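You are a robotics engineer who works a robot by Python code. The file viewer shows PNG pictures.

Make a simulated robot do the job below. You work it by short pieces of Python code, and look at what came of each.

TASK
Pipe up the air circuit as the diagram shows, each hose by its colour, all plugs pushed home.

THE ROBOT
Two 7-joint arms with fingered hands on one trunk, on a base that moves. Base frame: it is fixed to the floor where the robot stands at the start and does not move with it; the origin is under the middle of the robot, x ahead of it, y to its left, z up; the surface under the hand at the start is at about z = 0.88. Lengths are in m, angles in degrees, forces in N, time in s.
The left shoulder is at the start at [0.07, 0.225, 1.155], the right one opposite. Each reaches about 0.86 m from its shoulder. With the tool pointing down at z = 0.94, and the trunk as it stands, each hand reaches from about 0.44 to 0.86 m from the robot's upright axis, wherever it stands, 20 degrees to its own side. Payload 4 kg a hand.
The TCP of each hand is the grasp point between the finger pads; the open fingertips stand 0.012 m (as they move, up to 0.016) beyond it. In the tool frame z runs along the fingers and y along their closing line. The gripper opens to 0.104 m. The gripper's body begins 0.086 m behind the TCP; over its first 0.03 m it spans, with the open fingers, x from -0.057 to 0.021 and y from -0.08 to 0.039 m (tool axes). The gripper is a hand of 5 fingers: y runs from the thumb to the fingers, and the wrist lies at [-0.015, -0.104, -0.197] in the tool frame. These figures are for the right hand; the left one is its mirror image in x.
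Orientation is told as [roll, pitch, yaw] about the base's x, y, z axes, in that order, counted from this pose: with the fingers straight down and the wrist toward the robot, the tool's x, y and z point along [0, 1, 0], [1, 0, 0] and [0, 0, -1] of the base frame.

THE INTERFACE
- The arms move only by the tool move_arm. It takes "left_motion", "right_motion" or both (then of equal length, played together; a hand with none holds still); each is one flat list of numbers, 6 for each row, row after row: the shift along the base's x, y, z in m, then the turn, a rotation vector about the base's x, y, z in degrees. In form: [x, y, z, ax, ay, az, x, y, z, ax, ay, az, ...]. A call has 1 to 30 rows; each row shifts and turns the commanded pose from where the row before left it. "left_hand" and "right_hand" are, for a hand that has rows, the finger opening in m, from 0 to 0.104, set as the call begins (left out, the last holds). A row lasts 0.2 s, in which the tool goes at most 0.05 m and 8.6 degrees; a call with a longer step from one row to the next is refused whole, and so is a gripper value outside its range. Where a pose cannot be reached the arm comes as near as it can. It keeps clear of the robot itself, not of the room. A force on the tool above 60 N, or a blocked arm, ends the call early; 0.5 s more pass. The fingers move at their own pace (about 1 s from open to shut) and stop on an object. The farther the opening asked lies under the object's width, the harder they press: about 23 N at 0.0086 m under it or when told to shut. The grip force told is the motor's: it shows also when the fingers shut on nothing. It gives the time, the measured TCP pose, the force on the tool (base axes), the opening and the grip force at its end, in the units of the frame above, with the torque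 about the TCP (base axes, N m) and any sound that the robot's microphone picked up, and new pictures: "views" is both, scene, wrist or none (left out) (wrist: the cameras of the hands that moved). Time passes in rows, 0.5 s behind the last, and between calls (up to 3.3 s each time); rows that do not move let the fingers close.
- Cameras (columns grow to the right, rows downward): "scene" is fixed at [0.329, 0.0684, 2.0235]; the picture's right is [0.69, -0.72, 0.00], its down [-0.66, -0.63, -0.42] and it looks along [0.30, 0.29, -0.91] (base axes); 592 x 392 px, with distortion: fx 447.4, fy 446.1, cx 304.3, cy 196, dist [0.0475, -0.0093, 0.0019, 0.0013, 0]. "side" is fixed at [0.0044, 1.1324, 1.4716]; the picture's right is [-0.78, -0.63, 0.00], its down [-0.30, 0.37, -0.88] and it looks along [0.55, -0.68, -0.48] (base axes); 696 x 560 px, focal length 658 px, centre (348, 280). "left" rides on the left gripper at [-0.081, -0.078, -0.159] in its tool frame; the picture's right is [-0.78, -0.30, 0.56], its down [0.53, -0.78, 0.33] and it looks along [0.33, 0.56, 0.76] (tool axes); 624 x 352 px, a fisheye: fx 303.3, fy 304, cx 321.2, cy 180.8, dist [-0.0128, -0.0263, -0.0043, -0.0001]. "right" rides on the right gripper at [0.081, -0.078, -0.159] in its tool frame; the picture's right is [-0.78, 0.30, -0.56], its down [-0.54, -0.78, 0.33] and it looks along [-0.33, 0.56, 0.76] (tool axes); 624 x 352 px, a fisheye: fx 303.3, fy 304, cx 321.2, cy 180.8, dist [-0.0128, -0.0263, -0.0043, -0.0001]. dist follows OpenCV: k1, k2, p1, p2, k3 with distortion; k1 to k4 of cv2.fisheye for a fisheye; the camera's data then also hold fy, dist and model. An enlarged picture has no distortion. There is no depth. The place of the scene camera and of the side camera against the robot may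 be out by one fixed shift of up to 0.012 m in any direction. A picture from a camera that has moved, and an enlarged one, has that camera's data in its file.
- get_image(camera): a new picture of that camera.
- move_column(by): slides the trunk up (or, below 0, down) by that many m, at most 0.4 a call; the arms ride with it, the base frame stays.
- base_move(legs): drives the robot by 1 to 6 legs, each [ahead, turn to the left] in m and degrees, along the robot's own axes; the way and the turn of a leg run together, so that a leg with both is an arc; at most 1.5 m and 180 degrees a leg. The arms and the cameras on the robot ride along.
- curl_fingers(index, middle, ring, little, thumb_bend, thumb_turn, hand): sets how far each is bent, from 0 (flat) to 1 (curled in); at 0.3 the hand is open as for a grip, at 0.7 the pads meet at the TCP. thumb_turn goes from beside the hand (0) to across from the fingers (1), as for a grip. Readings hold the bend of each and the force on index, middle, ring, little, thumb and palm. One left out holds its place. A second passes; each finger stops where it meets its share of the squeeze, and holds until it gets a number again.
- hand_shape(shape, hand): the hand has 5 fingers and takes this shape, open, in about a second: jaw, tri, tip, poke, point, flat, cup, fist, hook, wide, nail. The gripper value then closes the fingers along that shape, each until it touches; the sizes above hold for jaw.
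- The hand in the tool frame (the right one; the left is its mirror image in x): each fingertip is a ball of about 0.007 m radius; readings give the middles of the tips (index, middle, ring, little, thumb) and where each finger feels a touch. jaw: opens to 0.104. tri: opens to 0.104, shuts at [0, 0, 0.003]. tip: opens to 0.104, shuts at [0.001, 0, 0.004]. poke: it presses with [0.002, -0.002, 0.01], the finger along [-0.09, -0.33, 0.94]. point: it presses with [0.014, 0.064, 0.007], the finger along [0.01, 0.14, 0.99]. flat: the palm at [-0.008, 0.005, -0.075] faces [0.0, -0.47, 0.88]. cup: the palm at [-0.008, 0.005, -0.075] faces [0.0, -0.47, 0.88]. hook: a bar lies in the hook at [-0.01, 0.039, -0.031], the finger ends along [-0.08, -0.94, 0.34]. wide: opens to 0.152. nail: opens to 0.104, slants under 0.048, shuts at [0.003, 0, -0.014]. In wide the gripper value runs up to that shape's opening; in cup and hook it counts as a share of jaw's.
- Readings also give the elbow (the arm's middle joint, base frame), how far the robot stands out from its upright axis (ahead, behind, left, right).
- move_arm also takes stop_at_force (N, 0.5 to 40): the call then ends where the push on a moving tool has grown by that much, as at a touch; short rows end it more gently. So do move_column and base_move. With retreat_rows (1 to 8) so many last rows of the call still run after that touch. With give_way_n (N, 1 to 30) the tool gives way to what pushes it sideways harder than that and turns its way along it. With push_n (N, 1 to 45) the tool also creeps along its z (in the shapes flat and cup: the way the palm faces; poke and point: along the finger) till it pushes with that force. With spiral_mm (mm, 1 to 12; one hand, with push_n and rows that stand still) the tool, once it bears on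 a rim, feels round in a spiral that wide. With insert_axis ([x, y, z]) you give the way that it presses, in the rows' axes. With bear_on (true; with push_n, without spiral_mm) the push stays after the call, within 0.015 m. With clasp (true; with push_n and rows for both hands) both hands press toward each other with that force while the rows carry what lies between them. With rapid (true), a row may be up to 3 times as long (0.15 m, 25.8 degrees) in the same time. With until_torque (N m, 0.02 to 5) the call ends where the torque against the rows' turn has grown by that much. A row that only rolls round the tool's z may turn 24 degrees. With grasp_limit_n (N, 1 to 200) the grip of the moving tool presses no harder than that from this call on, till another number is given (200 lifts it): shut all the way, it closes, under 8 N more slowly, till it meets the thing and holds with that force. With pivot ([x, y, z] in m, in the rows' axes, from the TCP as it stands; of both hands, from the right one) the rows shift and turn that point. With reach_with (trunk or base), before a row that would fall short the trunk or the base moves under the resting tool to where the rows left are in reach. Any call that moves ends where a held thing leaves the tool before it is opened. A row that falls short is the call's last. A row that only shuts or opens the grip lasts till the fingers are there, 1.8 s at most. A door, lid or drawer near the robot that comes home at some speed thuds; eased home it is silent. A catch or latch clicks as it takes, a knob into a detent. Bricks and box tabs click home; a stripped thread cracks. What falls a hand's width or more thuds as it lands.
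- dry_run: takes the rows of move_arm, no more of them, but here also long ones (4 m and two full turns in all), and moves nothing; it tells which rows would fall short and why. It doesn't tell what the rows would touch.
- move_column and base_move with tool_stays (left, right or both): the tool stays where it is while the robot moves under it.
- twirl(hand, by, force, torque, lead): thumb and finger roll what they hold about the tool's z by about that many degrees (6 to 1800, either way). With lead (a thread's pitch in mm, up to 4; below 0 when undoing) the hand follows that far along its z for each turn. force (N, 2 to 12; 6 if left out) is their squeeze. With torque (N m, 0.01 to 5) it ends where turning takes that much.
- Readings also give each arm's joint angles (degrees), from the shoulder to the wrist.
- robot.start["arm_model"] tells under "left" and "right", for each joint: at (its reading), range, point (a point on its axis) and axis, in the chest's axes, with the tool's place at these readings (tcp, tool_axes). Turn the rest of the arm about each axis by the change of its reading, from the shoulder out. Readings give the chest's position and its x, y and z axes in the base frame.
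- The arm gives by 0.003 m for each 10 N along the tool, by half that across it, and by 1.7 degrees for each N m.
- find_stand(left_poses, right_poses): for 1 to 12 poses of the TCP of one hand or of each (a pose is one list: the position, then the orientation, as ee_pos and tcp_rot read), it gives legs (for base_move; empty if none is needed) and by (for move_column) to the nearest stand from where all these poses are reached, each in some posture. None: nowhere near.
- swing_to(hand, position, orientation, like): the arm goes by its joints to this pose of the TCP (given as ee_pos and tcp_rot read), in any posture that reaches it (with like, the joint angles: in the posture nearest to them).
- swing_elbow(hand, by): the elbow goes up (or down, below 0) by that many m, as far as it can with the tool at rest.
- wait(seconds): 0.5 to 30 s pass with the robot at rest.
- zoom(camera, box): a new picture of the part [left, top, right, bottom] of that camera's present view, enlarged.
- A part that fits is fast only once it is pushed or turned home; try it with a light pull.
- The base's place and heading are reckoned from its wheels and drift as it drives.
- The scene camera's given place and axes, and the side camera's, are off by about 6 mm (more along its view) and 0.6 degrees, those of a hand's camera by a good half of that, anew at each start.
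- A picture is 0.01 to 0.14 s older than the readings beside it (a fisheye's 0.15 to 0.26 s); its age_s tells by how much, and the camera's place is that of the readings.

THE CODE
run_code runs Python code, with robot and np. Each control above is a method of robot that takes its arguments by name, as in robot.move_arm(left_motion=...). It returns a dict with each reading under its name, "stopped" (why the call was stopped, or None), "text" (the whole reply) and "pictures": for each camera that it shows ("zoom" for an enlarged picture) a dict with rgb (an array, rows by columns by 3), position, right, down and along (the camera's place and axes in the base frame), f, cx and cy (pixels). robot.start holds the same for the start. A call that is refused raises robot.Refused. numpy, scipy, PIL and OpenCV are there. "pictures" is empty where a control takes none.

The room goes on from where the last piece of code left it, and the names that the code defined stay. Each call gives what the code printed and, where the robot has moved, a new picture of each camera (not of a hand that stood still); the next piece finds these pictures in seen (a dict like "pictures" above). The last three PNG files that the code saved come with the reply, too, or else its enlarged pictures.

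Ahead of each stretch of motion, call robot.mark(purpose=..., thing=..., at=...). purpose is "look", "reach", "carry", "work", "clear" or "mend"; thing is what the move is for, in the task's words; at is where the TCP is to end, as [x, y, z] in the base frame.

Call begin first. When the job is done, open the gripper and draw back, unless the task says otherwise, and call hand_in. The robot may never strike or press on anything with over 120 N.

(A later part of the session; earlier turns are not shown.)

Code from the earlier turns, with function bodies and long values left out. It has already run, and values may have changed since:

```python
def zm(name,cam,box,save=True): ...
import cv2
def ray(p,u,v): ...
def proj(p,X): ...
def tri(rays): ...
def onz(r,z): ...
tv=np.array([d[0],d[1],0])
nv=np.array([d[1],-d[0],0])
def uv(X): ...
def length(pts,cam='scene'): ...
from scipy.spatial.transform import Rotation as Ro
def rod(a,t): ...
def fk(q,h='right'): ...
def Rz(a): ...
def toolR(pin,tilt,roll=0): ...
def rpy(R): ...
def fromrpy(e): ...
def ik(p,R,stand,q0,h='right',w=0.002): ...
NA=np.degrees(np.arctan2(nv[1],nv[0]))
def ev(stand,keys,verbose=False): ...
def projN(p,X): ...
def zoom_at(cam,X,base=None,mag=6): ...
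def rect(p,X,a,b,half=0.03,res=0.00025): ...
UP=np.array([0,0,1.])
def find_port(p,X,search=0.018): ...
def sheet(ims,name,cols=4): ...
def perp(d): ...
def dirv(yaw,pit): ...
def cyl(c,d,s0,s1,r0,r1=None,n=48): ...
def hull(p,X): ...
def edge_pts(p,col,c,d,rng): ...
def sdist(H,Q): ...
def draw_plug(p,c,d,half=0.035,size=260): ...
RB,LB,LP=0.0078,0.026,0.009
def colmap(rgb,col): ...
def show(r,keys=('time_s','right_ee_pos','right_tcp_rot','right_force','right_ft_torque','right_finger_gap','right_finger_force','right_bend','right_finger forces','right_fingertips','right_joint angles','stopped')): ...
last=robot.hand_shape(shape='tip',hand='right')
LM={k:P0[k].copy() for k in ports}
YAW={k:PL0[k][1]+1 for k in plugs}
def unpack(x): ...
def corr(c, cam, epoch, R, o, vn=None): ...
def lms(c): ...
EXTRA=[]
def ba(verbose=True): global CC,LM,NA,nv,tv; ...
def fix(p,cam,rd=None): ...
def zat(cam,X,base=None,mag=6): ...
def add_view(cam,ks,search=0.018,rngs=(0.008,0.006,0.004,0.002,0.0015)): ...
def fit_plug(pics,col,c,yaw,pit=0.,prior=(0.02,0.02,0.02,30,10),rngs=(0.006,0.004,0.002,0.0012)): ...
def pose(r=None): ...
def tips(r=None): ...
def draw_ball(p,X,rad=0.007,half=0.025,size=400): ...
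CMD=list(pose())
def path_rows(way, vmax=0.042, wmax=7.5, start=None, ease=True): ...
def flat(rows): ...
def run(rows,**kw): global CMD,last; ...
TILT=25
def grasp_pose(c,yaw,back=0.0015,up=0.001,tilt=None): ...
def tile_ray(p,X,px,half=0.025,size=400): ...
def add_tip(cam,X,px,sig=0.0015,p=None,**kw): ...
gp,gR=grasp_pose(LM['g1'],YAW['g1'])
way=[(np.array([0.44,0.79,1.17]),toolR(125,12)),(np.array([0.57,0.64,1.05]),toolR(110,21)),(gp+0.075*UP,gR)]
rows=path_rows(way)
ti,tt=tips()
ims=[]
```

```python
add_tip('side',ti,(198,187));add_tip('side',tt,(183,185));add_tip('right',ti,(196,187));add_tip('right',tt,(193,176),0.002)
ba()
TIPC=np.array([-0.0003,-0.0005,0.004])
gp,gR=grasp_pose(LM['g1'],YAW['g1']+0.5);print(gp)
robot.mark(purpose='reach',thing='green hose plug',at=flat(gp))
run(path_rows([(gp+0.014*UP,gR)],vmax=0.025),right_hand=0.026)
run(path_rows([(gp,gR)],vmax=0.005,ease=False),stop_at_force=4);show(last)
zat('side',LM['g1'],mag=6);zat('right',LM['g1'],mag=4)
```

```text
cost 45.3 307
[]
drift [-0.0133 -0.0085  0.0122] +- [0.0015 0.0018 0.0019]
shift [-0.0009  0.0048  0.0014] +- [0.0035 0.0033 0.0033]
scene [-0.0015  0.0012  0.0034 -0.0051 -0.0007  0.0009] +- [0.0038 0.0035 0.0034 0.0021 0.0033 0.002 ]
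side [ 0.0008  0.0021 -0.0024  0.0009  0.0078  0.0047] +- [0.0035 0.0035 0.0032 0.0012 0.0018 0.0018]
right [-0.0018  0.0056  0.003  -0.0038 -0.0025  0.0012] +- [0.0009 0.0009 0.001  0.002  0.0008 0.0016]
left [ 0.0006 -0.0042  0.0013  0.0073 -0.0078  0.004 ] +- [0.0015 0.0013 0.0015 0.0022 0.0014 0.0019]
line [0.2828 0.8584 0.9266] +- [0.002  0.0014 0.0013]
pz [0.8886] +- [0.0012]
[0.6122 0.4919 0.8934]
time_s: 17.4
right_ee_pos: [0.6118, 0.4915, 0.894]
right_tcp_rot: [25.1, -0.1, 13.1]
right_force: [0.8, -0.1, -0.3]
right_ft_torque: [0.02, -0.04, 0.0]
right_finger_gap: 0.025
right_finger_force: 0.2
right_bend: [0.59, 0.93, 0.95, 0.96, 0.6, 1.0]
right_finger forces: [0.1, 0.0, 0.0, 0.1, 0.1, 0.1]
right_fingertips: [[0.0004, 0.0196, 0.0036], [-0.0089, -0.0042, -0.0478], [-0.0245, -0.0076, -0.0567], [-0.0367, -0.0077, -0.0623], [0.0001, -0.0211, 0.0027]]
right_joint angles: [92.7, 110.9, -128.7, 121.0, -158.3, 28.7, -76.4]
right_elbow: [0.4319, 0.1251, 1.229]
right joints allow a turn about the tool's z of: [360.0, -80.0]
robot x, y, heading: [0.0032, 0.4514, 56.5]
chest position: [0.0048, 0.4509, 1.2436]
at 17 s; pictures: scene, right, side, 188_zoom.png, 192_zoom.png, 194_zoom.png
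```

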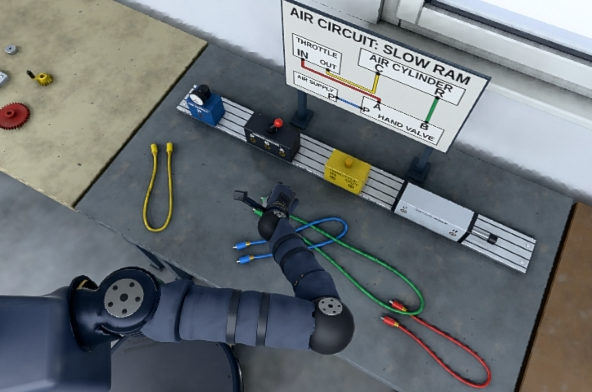

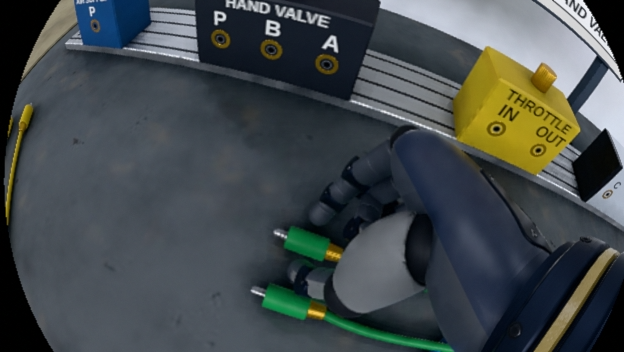

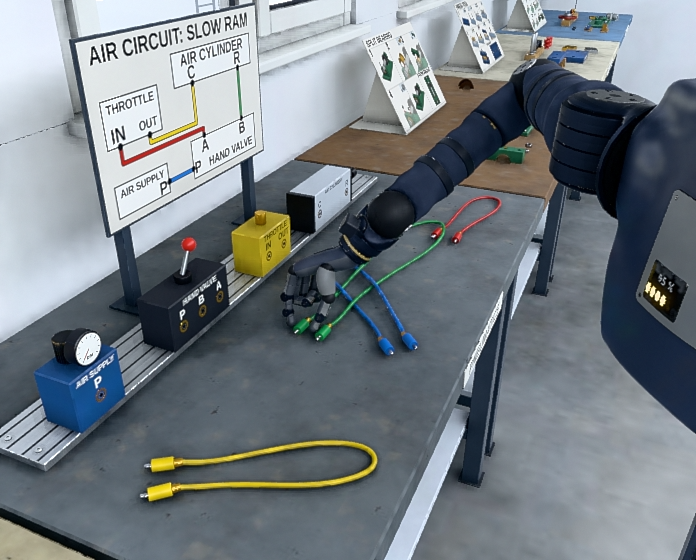

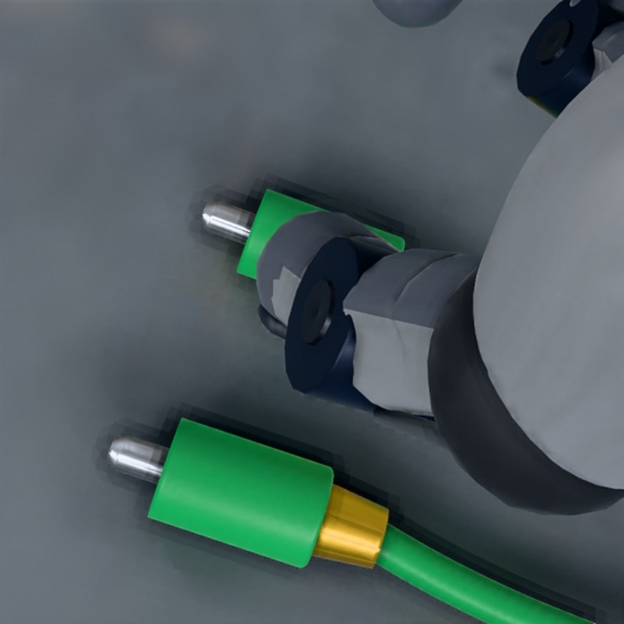

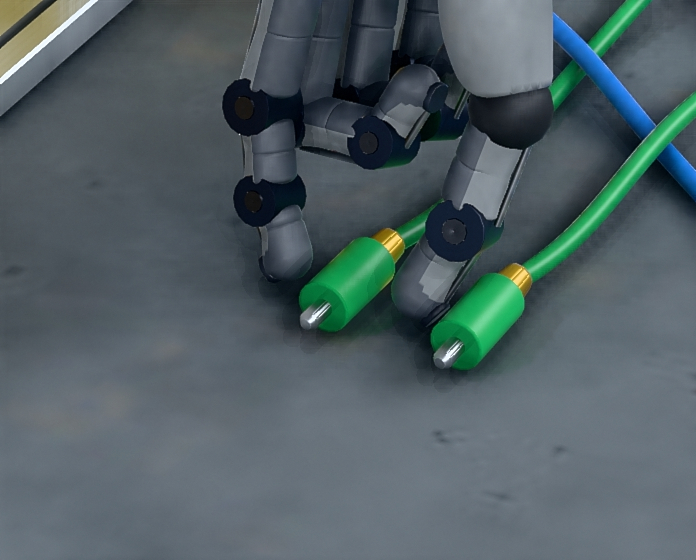

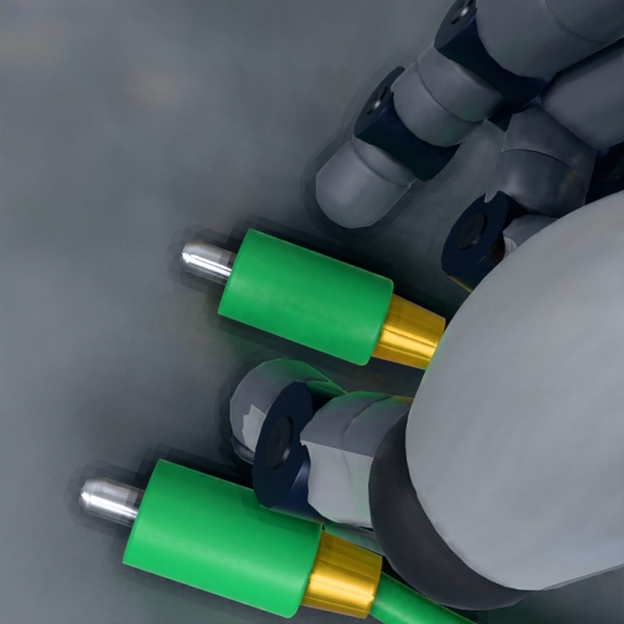

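```python
ims=add_view('right',['SP','VP','VB','VA','IN','OUT','C','g1','g2'],search=0.008,rngs=(0.003,0.002,0.001,0.0007))
ba()
robot.mark(purpose='reach',thing='green hose plug',at=flat(gp))
run([[0]*6],right_hand=0.0);show(last)
def plug_now(col,c,yaw,pit=0,cams=('right','side'),prior=(0.004,0.004,0.004,8,8),rngs=(0.004,0.002,0.001,0.0007)):
    pics=[zat(cam,c,mag=4 if cam=='right' else 6) for cam in cams];pics=[p for p in pics if p is not None]
    c2,y2,p2,e,n=fit_plug(pics,col,c,yaw,pit,prior=prior,rngs=rngs)
    print('plug',c2,'yaw',round(y2,1),'pitch',round(p2,1),'err',round(e,2),n)
    return c2,y2,p2,[draw_plug(p,c2,dirv(y2,p2),size=420) for p in pics]
c,y,pt,im=plug_now('g',LM['g1'],YAW['g1']);p,R=pose();print('in tool',R.T@(c-p),R.T@dirv(y,pt))
sheet(im,'plug.png',3)
```

```text
right SP [ 0.   3.6 -0.8] 0.86 True
right VP [-0.   2.7 -0.4] 0.89 True
right VB [ 0.   2.5 -0.3] 0.91 True
right VA [-0.   2.4 -0.1] 0.88 True
right IN [0.  2.3 0.3] 0.95 True
right OUT [-0.   2.5  0.5] 0.95 True
right C [0.  3.1 1. ] 0.95 True
   yaw 103.4 n 90 right g1 [-0.1  2.  -0. ] 0.1 True
   yaw 105.3 n 76 right g2 [-0.2  2.  -0. ] 0.12 True
cost 54.9 340
[]
drift [-0.0133 -0.0081  0.0131] +- [0.0014 0.0017 0.0018]
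shift [-0.0008  0.0045  0.0011] +- [0.0035 0.0033 0.0033]
scene [-0.0015  0.0016  0.0029 -0.0049 -0.0006  0.0012] +- [0.0038 0.0035 0.0034 0.0021 0.0033 0.002 ]
side [ 0.0009  0.0015 -0.0022  0.0007  0.0081  0.0047] +- [0.0035 0.0034 0.0032 0.0012 0.0018 0.0018]
right [-0.0018  0.0056  0.0028 -0.0038 -0.0019  0.0008] +- [0.0008 0.0009 0.001  0.0019 0.0007 0.0016]
left [ 0.0006 -0.004   0.0012  0.0073 -0.0077  0.0036] +- [0.0014 0.0013 0.0015 0.0021 0.0014 0.0018]
line [0.284  0.8585 0.9271] +- [0.0019 0.0012 0.0012]
pz [0.8893] +- [0.0012]
time_s: 18.9
right_ee_pos: [0.6117, 0.4917, 0.8944]
right_tcp_rot: [25.1, -0.1, 13.0]
right_force: [0.0, 0.2, 1.7]
right_mean force: [-0.07, -0.39, 0.91]
right_ft_torque: [0.0, 0.01, -0.02]
right_finger_gap: 0.0055
right_finger_force: 23.4
right_bend: [0.67, 0.97, 0.99, 1.0, 0.66, 1.0]
right_finger forces: [20.5, 0.1, 0.0, 0.0, 21.3, 0.0]
right_fingertips: [[0.0013, 0.0087, 0.0046], [-0.0091, -0.0031, -0.0533], [-0.0251, -0.0071, -0.0613], [-0.0361, -0.0077, -0.0659], [-0.0005, -0.0136, 0.0035]]
right_touch: [[-0.0001, 0.0058, 0.0054], -, -, -, [-0.0013, -0.0078, 0.0033]]
right_joint angles: [92.7, 110.9, -128.6, 121.1, -158.2, 28.7, -76.4]
right_elbow: [0.4319, 0.1251, 1.229]
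right joints allow a turn about the tool's z of: [360.0, -80.0]
robot x, y, heading: [0.0032, 0.4514, 56.5]
chest position: [0.0048, 0.451, 1.2436]
plug [0.6096 0.496  0.8873] yaw 100.3 pitch -5.2 err 0.23 99
in tool [ 0.0012 -0.0011  0.0084] [0.862  0.046  0.5049]
at 19 s; pictures: scene, right, side, plug.png
```

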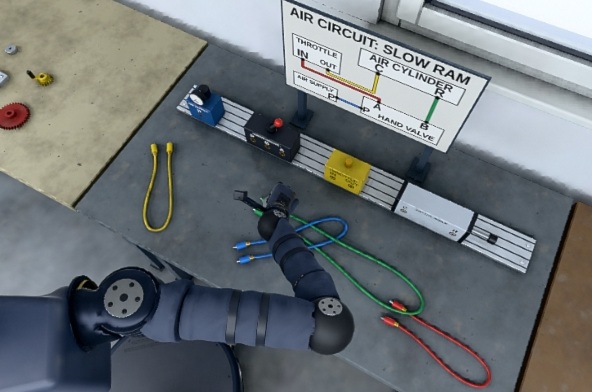

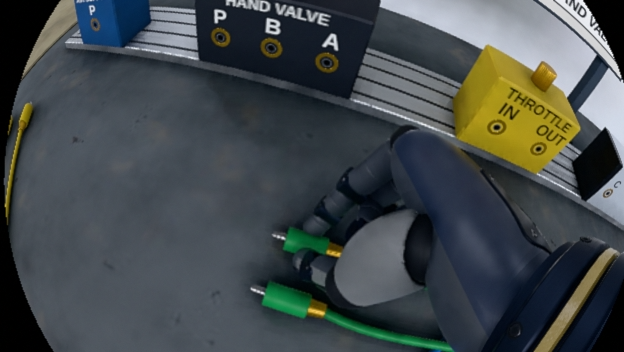

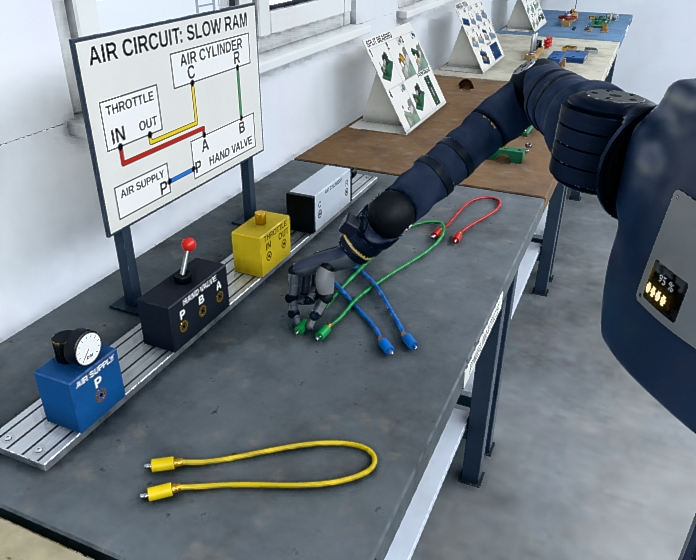

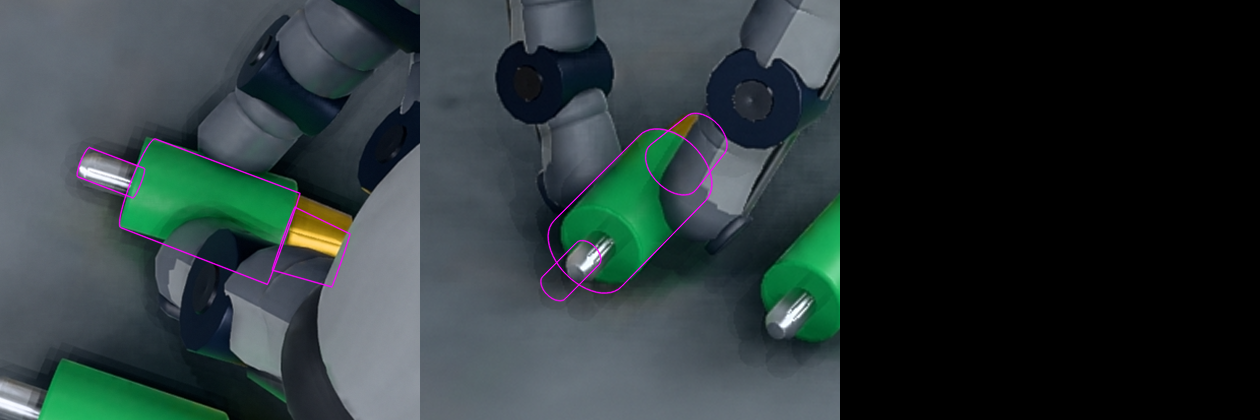

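```python
HELD=dict(c=np.array([0.001,-0.001,0.005]),d=np.array([np.cos(np.radians(TILT)),0,np.sin(np.radians(TILT))]),col='g')
def port_pose(k,gap,R=None):
    # TCP pose with the pin tip 'gap' in front of port k and the plug's axis along the port's
    R=toolR(NA,TILT) if R is None else R
    d=R@HELD['d'];ax=np.cross(d,nv);R=Ro.from_rotvec(ax/max(np.linalg.norm(ax),1e-9)*np.arcsin(np.linalg.norm(ax))).as_matrix()@R
    return LM[k]-nv*(gap+LP+LB/2)-R@HELD['c'],R
pp,pR=port_pose('VB',0.02);print(pp,rpy(pR))
p,R=CMD
way=[(p+np.array([0.002,0.008,0.028]),toolR(98,TILT)),(pp-0.022*nv-0.02*tv+0.004*UP,toolR(40,TILT)),(pp,pR)]
rows=path_rows(way,vmax=0.025,wmax=7);print(len(rows))
dr=robot.dry_run(right_motion=flat(np.r_[rows,[np.r_[0.03*nv,0,0,0]]]))['text'];print(dr)
if 'every row is in reach' in dr:
    robot.mark(purpose='carry',thing='green hose plug to hand valve port B',at=flat(port_pose('VB',-LP)[0]))
    run(rows);show(last)
```

```text
[0.6749 0.5908 0.9312] [ 25.       0.     -73.7284]
15
every row is in reach
right fingertips at the last pose, as now bent (base frame): [[0.709, 0.59, 0.928], [0.674, 0.593, 0.975], [0.656, 0.591, 0.976], [0.644, 0.589, 0.976], [0.702, 0.611, 0.928]]
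time_s: 22.3
right_ee_pos: [0.6755, 0.5911, 0.9301]
right_tcp_rot: [24.9, 0.0, -73.7]
right_force: [-0.4, 0.0, -1.0]
right_ft_torque: [-0.01, -0.03, 0.06]
right_finger_gap: 0.0053
right_finger_force: 23.3
right_bend: [0.67, 1.0, 1.0, 1.0, 0.66, 1.0]
right_finger forces: [20.6, 0.0, 0.0, 0.1, 20.2, 0.0]
right_fingertips: [[0.0013, 0.0087, 0.0046], [-0.0091, -0.001, -0.0592], [-0.0249, -0.0032, -0.0653], [-0.0374, -0.0051, -0.071], [-0.0001, -0.0125, 0.0018]]
right_touch: [[-0.0003, 0.0054, 0.0048], -, -, -, [-0.0005, -0.0075, 0.0042]]
right_joint angles: [90.1, 59.8, -115.5, 98.2, -120.5, 99.8, 1.6]
right_elbow: [0.561, 0.3817, 1.2355]
right joints allow a turn about the tool's z of: [180.0, -70.0]
robot x, y, heading: [0.0032, 0.4514, 56.5]
chest position: [0.0058, 0.4509, 1.2453]
at 22 s; pictures: scene, right, side
```

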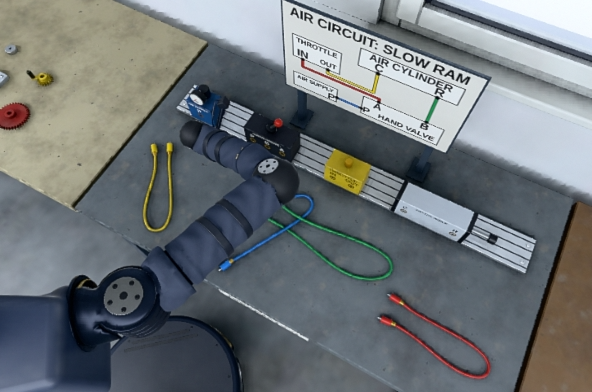

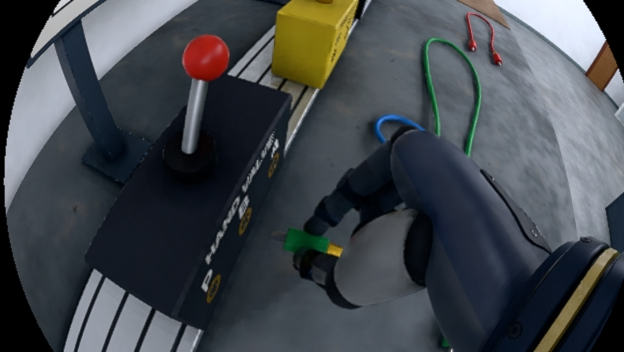

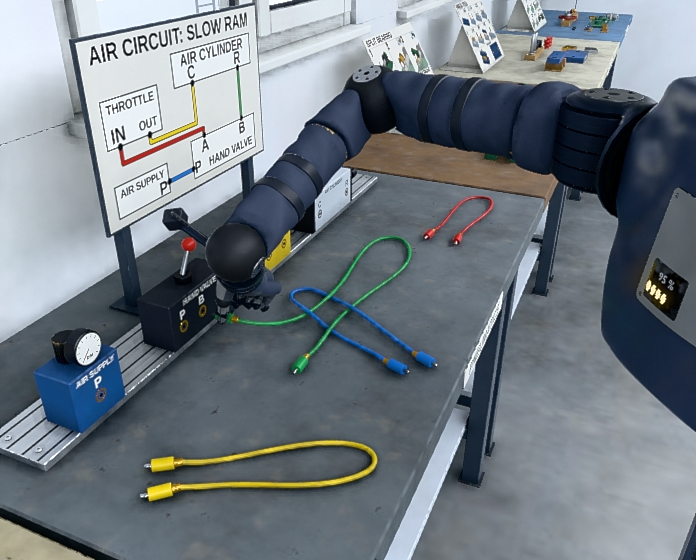

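```python
def fit_plug(pics,col,c,yaw,pit=0.,prior=(0.02,0.02,0.02,30,10),rngs=(0.006,0.004,0.002,0.0012),extra=None):
    x0=np.r_[np.array(c)*1000,yaw,pit];x=x0.copy();pr=np.r_[np.array(prior[:3])*1000,prior[3:]];r=np.array([9.])
    for rng in rngs:
        E=[edge_pts(p,col,x[:3]/1000,dirv(*x[3:]),rng) for p in pics]
        if sum(len(e) for e,_ in E)<8: continue
        def f(y):
            X=cyl(y[:3]/1000,dirv(*y[3:]),-LB/2,LB/2,RB)
            return np.concatenate([sdist(hull(p,X),e)/sc*1000 for p,(e,sc) in zip(pics,E) if len(e)])
        for it in range(8):
            r=f(x);J=np.stack([(f(x+0.05*e)-f(x-0.05*e))/0.1 for e in np.eye(5)],1)
            s=np.where(r>0,max(rng*150,0.2),rng*500);w=1/(1+(r/s)**2)**2*2
            H=J.T@(J*w[:,None])+np.diag(1/pr**2);g=J.T@(w*r)+(x-x0)/pr**2
            if extra:
                re=extra(x);Je=np.stack([(extra(x+0.05*e)-extra(x-0.05*e))/0.1 for e in np.eye(5)],1);H=H+Je.T@Je;g=g+Je.T@re
            x=x-np.linalg.solve(H,g)
    return x[:3]/1000,x[3],x[4],float(np.median(abs(r))),len(r)
def yp(d): return np.degrees(np.arctan2(d[1],d[0])),np.degrees(np.arcsin(d[2]))
def held_world():
    p,R=pose();return p+R@HELD['c'],R@HELD['d']
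def overlay(p,c,d,k=None,half=0.04,size=700,ctr=None):
    ctr=c+0.015*d if ctr is None else ctr
    sc=p['f']/((ctr-p['position'])@p['along']);m=projN(p,ctr);kk=size/(2*half*sc)
    M=np.array([[kk,0,size/2-kk*m[0]],[0,kk,size/2-kk*m[1]]]);im=cv2.warpAffine(p['rgb'],M,(size,size),flags=cv2.INTER_CUBIC)
    im=(255*(im/255.)**0.65).astype(np.uint8)
    Xs=[cyl(c,d,-LB/2,LB/2,RB),cyl(c,d,LB/2,LB/2+LP,0.0027,0.0022),cyl(c,d,-LB/2,-LB/2-0.010,0.0054,0.0045)]
    if k: Xs+=[cyl(LM[k],nv,0,0,0.0095),cyl(LM[k],nv,0,0,0.003)]
    for X in Xs:
        H=hull(p,X)*kk+M[:,2];cv2.polylines(im,[np.round(H*8).astype(np.int32)],True,(255,0,255),1,cv2.LINE_AA,3)
    return im
ims=add_view('right',['VP','VB','VA'],search=0.008);sheet(ims,'v.png',5)
c,d=held_world()
PR=zat('right',c+0.015*d,mag=3.2);PS=zat('side',c+0.015*d,mag=6)
c2,y2,p2,e,n=fit_plug([PR,PS],'g',c,*yp(d),prior=(0.002,0.002,0.002,5,5),rngs=(0.003,0.002,0.001));print(uv(c2-c),y2,p2,e,n)
sheet([overlay(p,c2,dirv(y2,p2),'VB') for p in (PR,PS)],'plug.png',2)
```

```text
right VP [-0.   1.7  7.3] 0.75 True
right VB [0.  2.8 5.4] 0.77 True
right VA [-0.   2.8  3.5] 0.69 True
[ 0.001  -0.0007 -0.0008] 18.735386910683175 0.1775340208634831 0.14422162336803868 93
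at 22 s; pictures: v.png, plug.png
```

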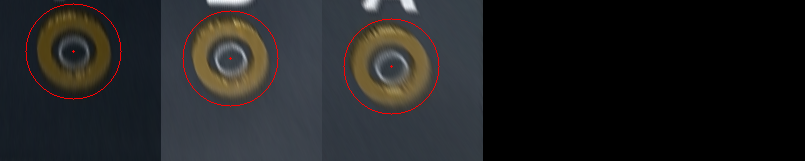

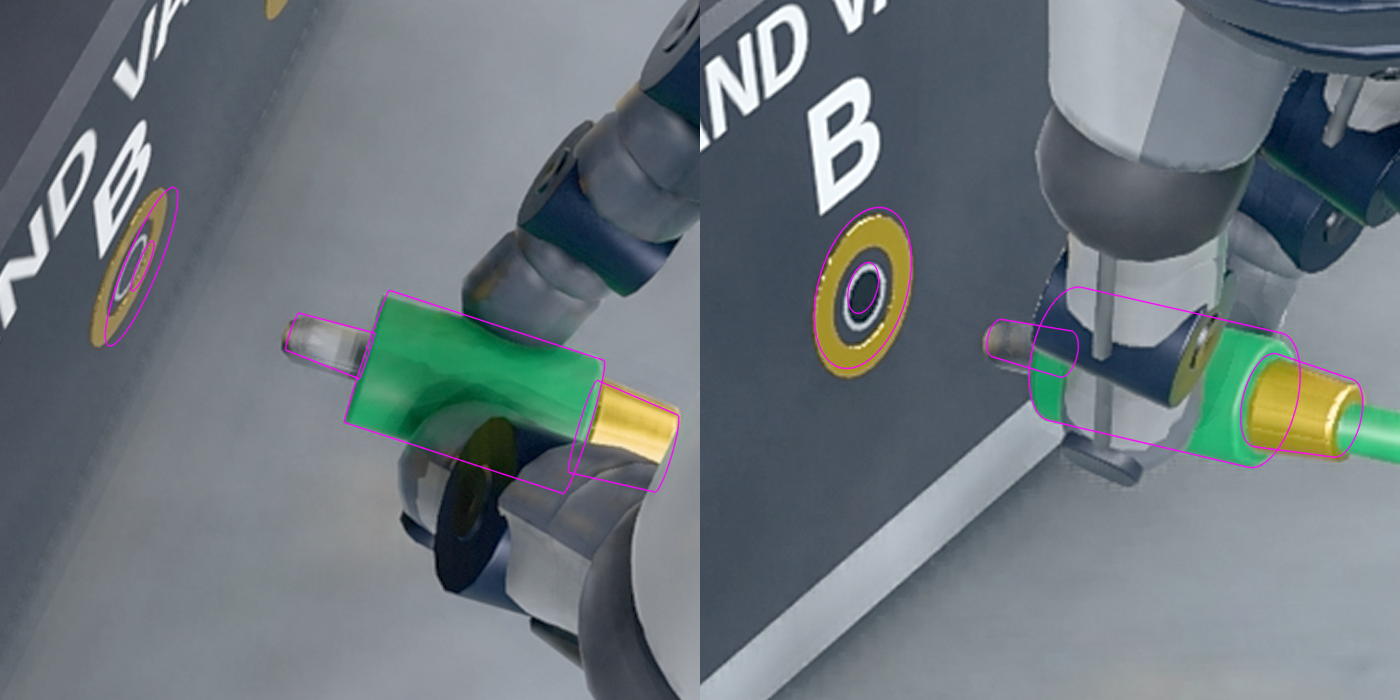

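```python
LP=0.0095
def anchored(cam,k,ctr,mag,search=0.011):
    p=zat(cam,ctr,mag=mag)
    if p is None: return None
    Y,s,im=find_port(p,LM[k],search);d=Y-p['position'];d/=np.linalg.norm(d);e=LM[k]-p['position'];e=e-d*(e@d)
    print(cam,'port score',round(float(s),2),'shift mm',np.round(uv(e)*1000,1))
    if s<0.55: print('  port not found in',cam);return None
    q=dict(p);q['position']=p['position']+e;return q
def align(k,cams=('right','side'),prior=(0.002,0.002,0.002,5,5),rngs=(0.003,0.002,0.001)):
    global AL,APICS
    c,d=held_world();pics=[anchored(cam,k,c+0.018*d,3.2 if cam=='right' else 6) for cam in cams];pics=[p for p in pics if p is not None];APICS=pics
    c2,y2,p2,e,n=fit_plug(pics,HELD['col'],c,*yp(d),prior=prior,rngs=rngs);d2=dirv(y2,p2)
    tip=c2+d2*(LB/2+LP);print('tip-port (u,v,z) mm',np.round(uv(tip-LM[k])*1000,1),'yaw err',round(y2-NA,1),'pitch',round(p2,1),'fit',round(e,2),n,'vs model',np.round(uv(c2-c)*1000,1))
    AL=dict(c=c2,d=d2,tip=tip,k=k);sheet([overlay(p,c2,d2,k) for p in pics],'plug.png',2);return AL
align('VB')
```

```text
right port score 0.76 shift mm [-1.2 -0.6 -0. ]
side port score 0.86 shift mm [ 0.3 -0.4  0.8]
tip-port (u,v,z) mm [-18.8   2.    0.8] yaw err 4.9 pitch 2.6 fit 0.2 93 vs model [ 0.2 -0.1  0.9]
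at 22 s; pictures: plug.png
```

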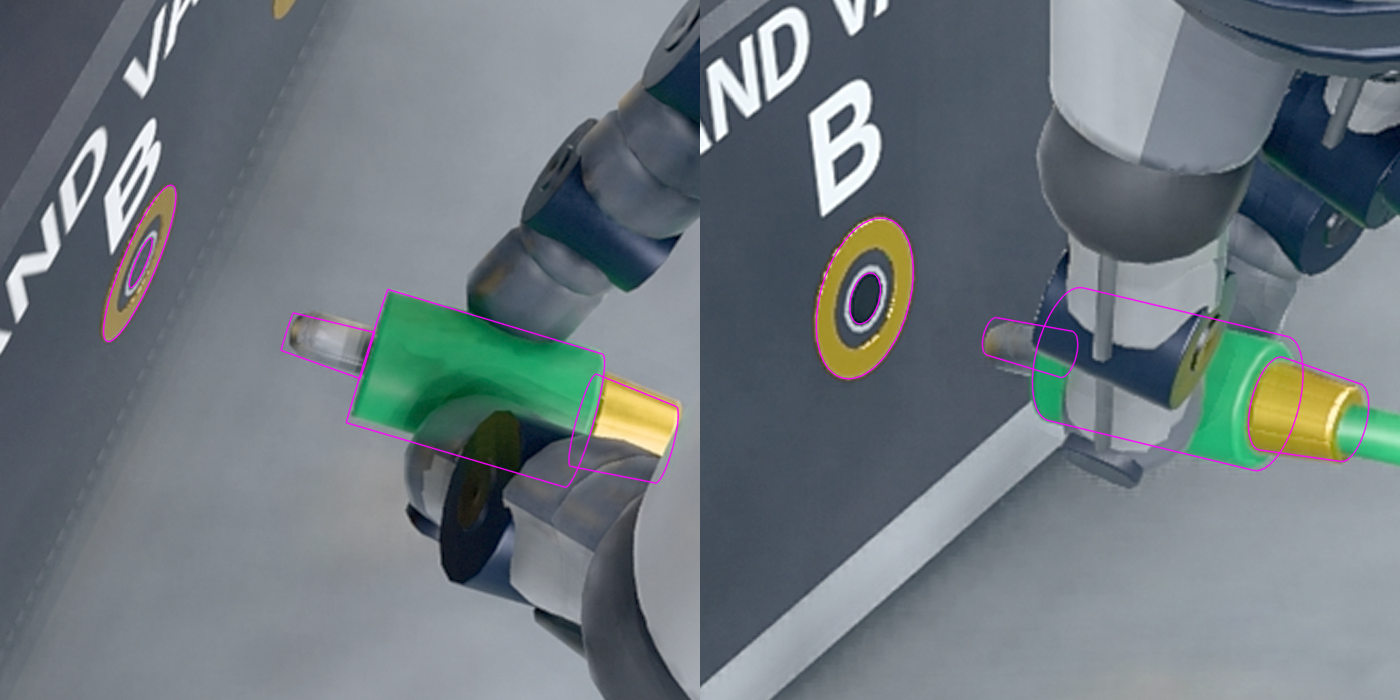

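```python
RB,LB,LP=0.0075,0.0256,0.009
align('VB',rngs=(0.003,0.002,0.001,0.0007))
```

```text
right port score 0.76 shift mm [-1.2 -0.6 -0. ]
side port score 0.86 shift mm [ 0.3 -0.4  0.8]
tip-port (u,v,z) mm [-19.7   1.2   0.2] yaw err 5.5 pitch 3.8 fit 0.08 79 vs model [ 0.  -1.  -0.1]
at 22 s; pictures: plug.png
```

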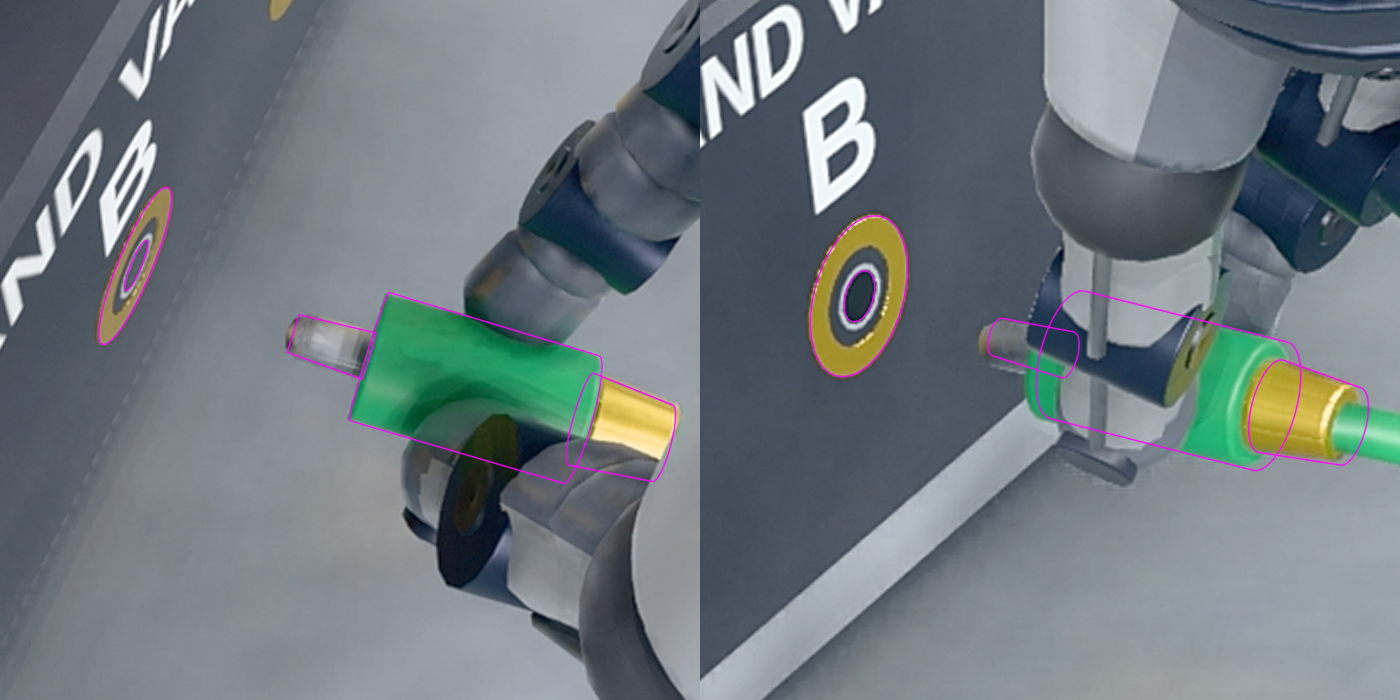

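```python
def tile2ray(p,px,c,d,half=0.04,size=700):
    ctr=c+0.015*d;sc=p['f']/((ctr-p['position'])@p['along']);m=projN(p,ctr);kk=size/(2*half*sc)
    return ray(p,*(m+(np.array(px)-size/2)/kk))
def refit(tip_px,end_px=(None,None)):
    global AL
    c,d,k=AL['c'],AL['d'],AL['k']
    rt=[tile2ray(p,px,c,d) for p,px in zip(APICS,tip_px) if px is not None];re=[tile2ray(p,px,c,d) for p,px in zip(APICS,end_px) if px is not None]
    if len(rt)>1: X,e=tri(rt);print('tip by rays',np.round(uv(X-LM[k])*1000,1),e)
    def ex(x):
        cc,dd=x[:3]/1000,dirv(*x[3:])
        return np.concatenate([np.cross(cc+dd*(LB/2+LP)-o,r)/0.00012 for o,r in rt]+[np.cross(cc-dd*(LB/2+0.010)-o,r)/0.0002 for o,r in re])
    c2,y2,p2,e,n=fit_plug(APICS,HELD['col'],c,*yp(d),prior=(0.003,0.003,0.003,8,8),rngs=(0.002,0.0015,0.001),extra=ex);d2=dirv(y2,p2)
    tip=c2+d2*(LB/2+LP);print('tip-port (u,v,z) mm',np.round(uv(tip-LM[k])*1000,1),'yaw err',round(y2-NA,1),'pitch',round(p2,1),'fit',round(e,2),n)
    AL=dict(c=c2,d=d2,tip=tip,k=k);sheet([overlay(p,c2,d2,k) for p in APICS],'plug.png',2)
refit([(288,333),(284,341)],[None,(646,421)])
```

```text
tip by rays [-18.8   1.7  -0. ] [0.0005, 0.0005]
tip-port (u,v,z) mm [-18.8   1.7  -0. ] yaw err 6.8 pitch 3.3 fit 0.26 85
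at 22 s; pictures: plug.png
```

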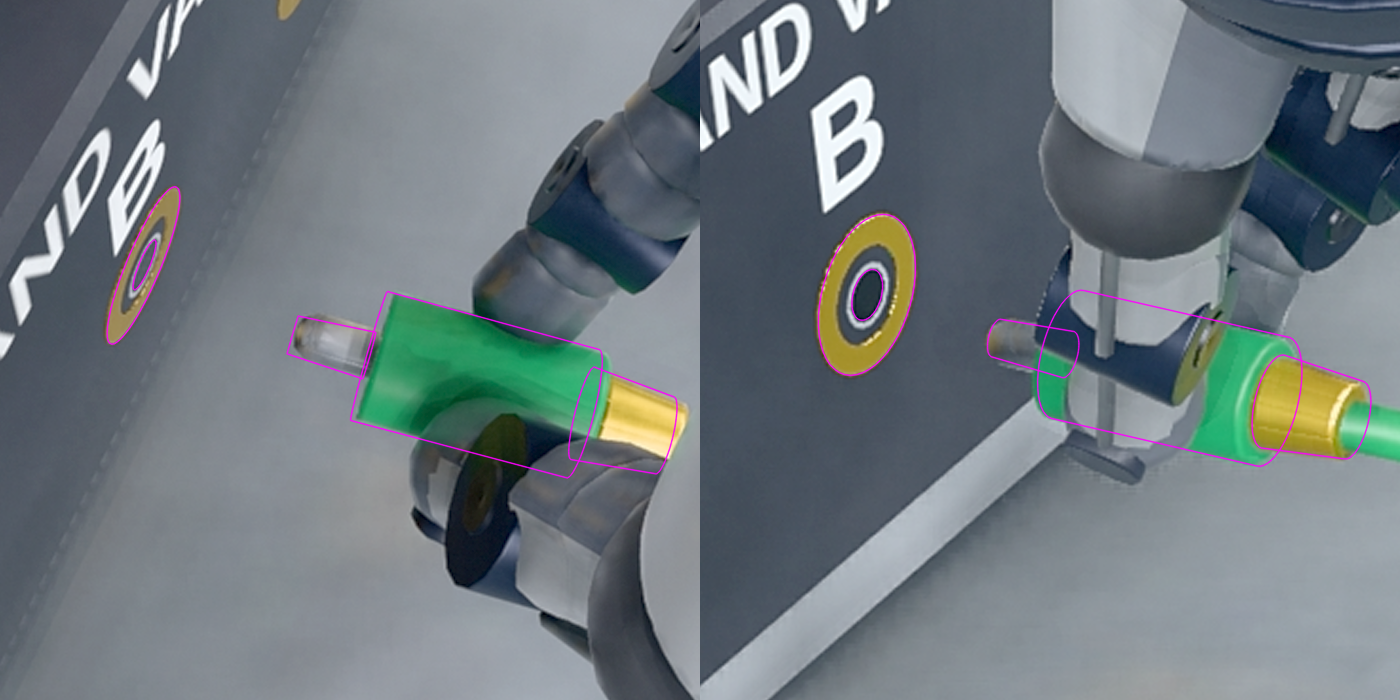

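```python
def approach(gap,tip=None,d=None,vmax=0.007):
    # bring the measured pin tip onto the port's axis, 'gap' in front of it
    tip=AL['tip'] if tip is None else tip;d=AL['d'] if d is None else d;k=AL['k']
    p,R=pose();HELD['d']=R.T@d;HELD['c']=R.T@(tip-d*(LB/2+LP)-p)
    tp,tR=port_pose(k,gap,R)
    rows=path_rows([(tp,tR)],vmax=vmax,wmax=3,start=(p,R),ease=False) 
    return run(rows)
robot.mark(purpose='work',thing='green hose plug into hand valve port B',at=flat(port_pose('VB',-LP)[0]))
approach(0.003,tip=LM['VB']-0.019*nv+0.0016*tv+0.0002*UP,d=dirv(NA+5,3));show(last)
align('VB')
```

```text
time_s: 23.3
right_ee_pos: [0.6906, 0.5952, 0.9334]
right_tcp_rot: [22.0, -0.2, -78.9]
right_force: [-0.5, -0.6, -1.2]
right_ft_torque: [0.0, -0.01, 0.03]
right_finger_gap: 0.0053
right_finger_force: 23.1
right_bend: [0.67, 1.0, 1.0, 1.0, 0.66, 1.0]
right_finger forces: [20.6, 0.0, 0.1, 0.0, 20.2, 0.0]
right_fingertips: [[0.0013, 0.0087, 0.0046], [-0.0091, -0.001, -0.0592], [-0.0249, -0.0032, -0.0653], [-0.0374, -0.0051, -0.071], [-0.0001, -0.0125, 0.0018]]
right_touch: [[0.0013, 0.0056, 0.005], -, -, -, [0.0002, -0.0079, 0.0042]]
right_joint angles: [89.6, 57.0, -113.8, 89.9, -115.3, 100.6, -1.2]
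right_elbow: [0.5606, 0.3989, 1.2335]
right joints allow a turn about the tool's z of: [180.0, -80.0]
robot x, y, heading: [0.0032, 0.4514, 56.5]
chest position: [0.0058, 0.4511, 1.2453]
right port score 0.06 shift mm [ 0.4 -6.1  2.2]
  port not found in right
side port score 0.44 shift mm [ 0.2 -0.5  0.9]
  port not found in side
tip-port (u,v,z) mm [-3.4 -1.   2.2] yaw err -0.2 pitch 0.1 fit 9.0 1 vs model [-0.  0.  0.]
Traceback (most recent call last):
  File "code30", line 11, in <module>
    align('VB')
    ~~~~~^^^^^^
  File "code27", line 15, in align
    AL=dict(c=c2,d=d2,tip=tip,k=k);sheet([overlay(p,c2,d2,k) for p in pics],'plug.png',2);return AL
                                   ~~~~~^^^^^^^^^^^^^^^^^^^^^^^^^^^^^^^^^^^^^^^^^^^^^^^^^
  File "code12", line 35, in sheet
    h=max(i.shape[0] for i in ims);w=max(i.shape[1] for i in ims);rows=(len(ims)+cols-1)//cols
ValueError: max() iterable argument is empty
at 23 s; pictures: scene, right, side, 233_zoom.png, 235_zoom.png
```

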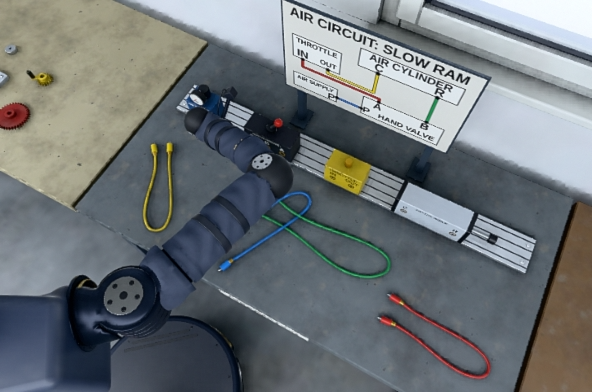

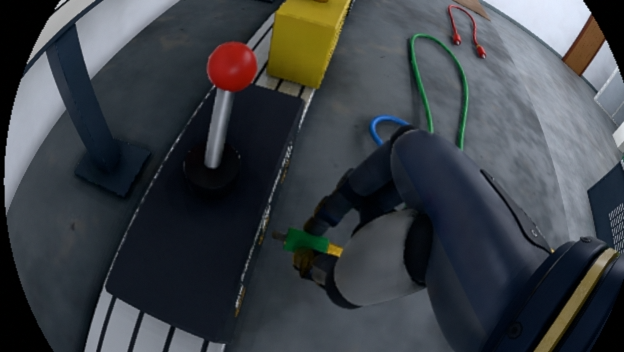

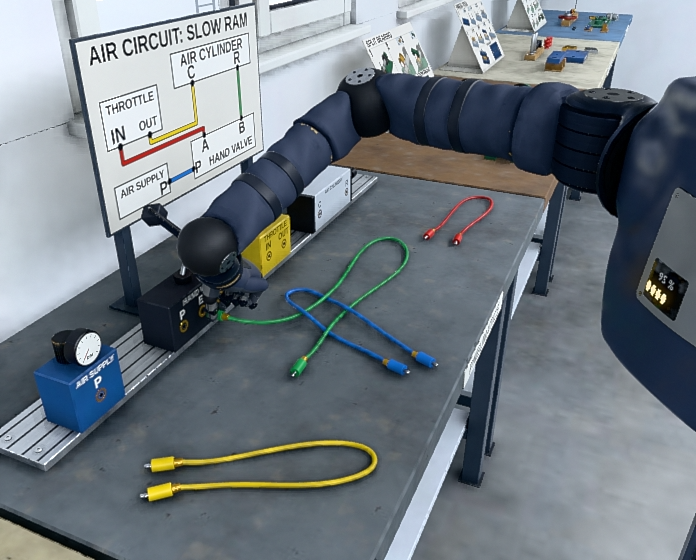

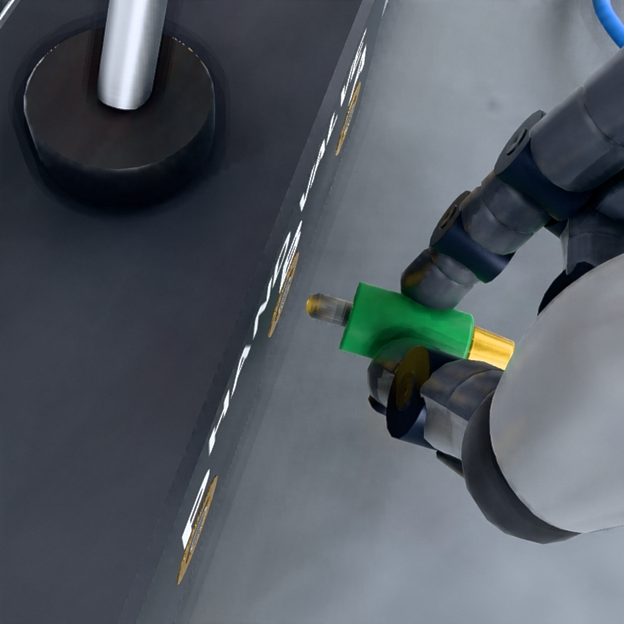

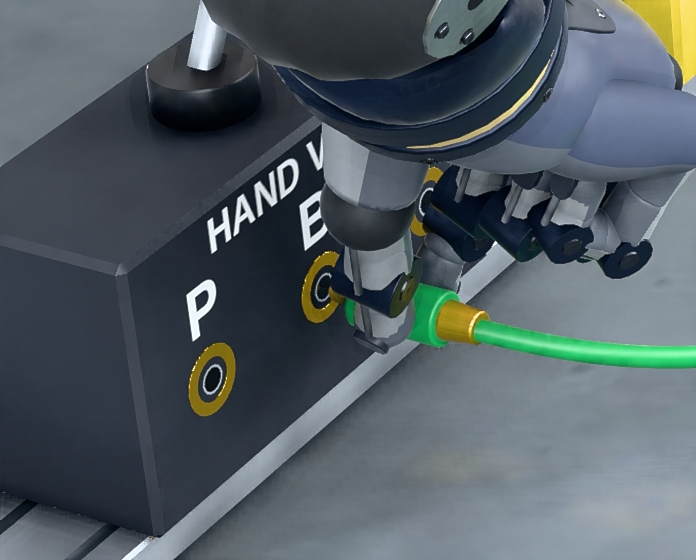

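```python
p_before=pose()[0]
run([[0]*6]*3,push_n=18,spiral_mm=3,insert_axis=flat(nv));show(last);print(uv(pose()[0]-p_before))
c,d=held_world();zat('right',c+0.01*d,mag=4);zat('side',c,mag=6)
```

```text
time_s: 26.7
right_ee_pos: [0.6989, 0.5954, 0.9324]
right_tcp_rot: [22.0, -0.3, -79.0]
right_force: [0.1, -1.0, -0.5]
right_mean force: [-2.49, -1.54, -0.36]
right_ft_torque: [-0.01, -0.01, -0.02]
right_finger_gap: 0.0001
right_finger_force: 14.3
right_bend: [0.67, 0.93, 0.95, 0.96, 0.7, 1.0]
right_finger forces: [0.1, 0.1, 0.1, 0.0, 0.0, 0.1]
right_fingertips: [[0.0015, 0.0055, 0.0044], [-0.0088, -0.0038, -0.0473], [-0.0249, -0.0075, -0.0549], [-0.0349, -0.0084, -0.062], [0.0009, -0.008, 0.0033]]
right_joint angles: [89.6, 57.0, -113.6, 88.5, -115.6, 100.2, -2.5]
right_elbow: [0.5606, 0.3989, 1.2335]
right joints allow a turn about the tool's z of: [180.0, -80.0]
the right tool went since the first touch: [0.0013, -0.0013, 0.0001]
robot x, y, heading: [0.0032, 0.4515, 56.5]
chest position: [0.0059, 0.451, 1.2453]
stopped in row 3 (right hand): the held thing left the tool; the commanded pose is now the measured one
[ 0.008  -0.0021 -0.001 ]
at 27 s; pictures: scene, right, side, 239_zoom.png, 241_zoom.png
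```

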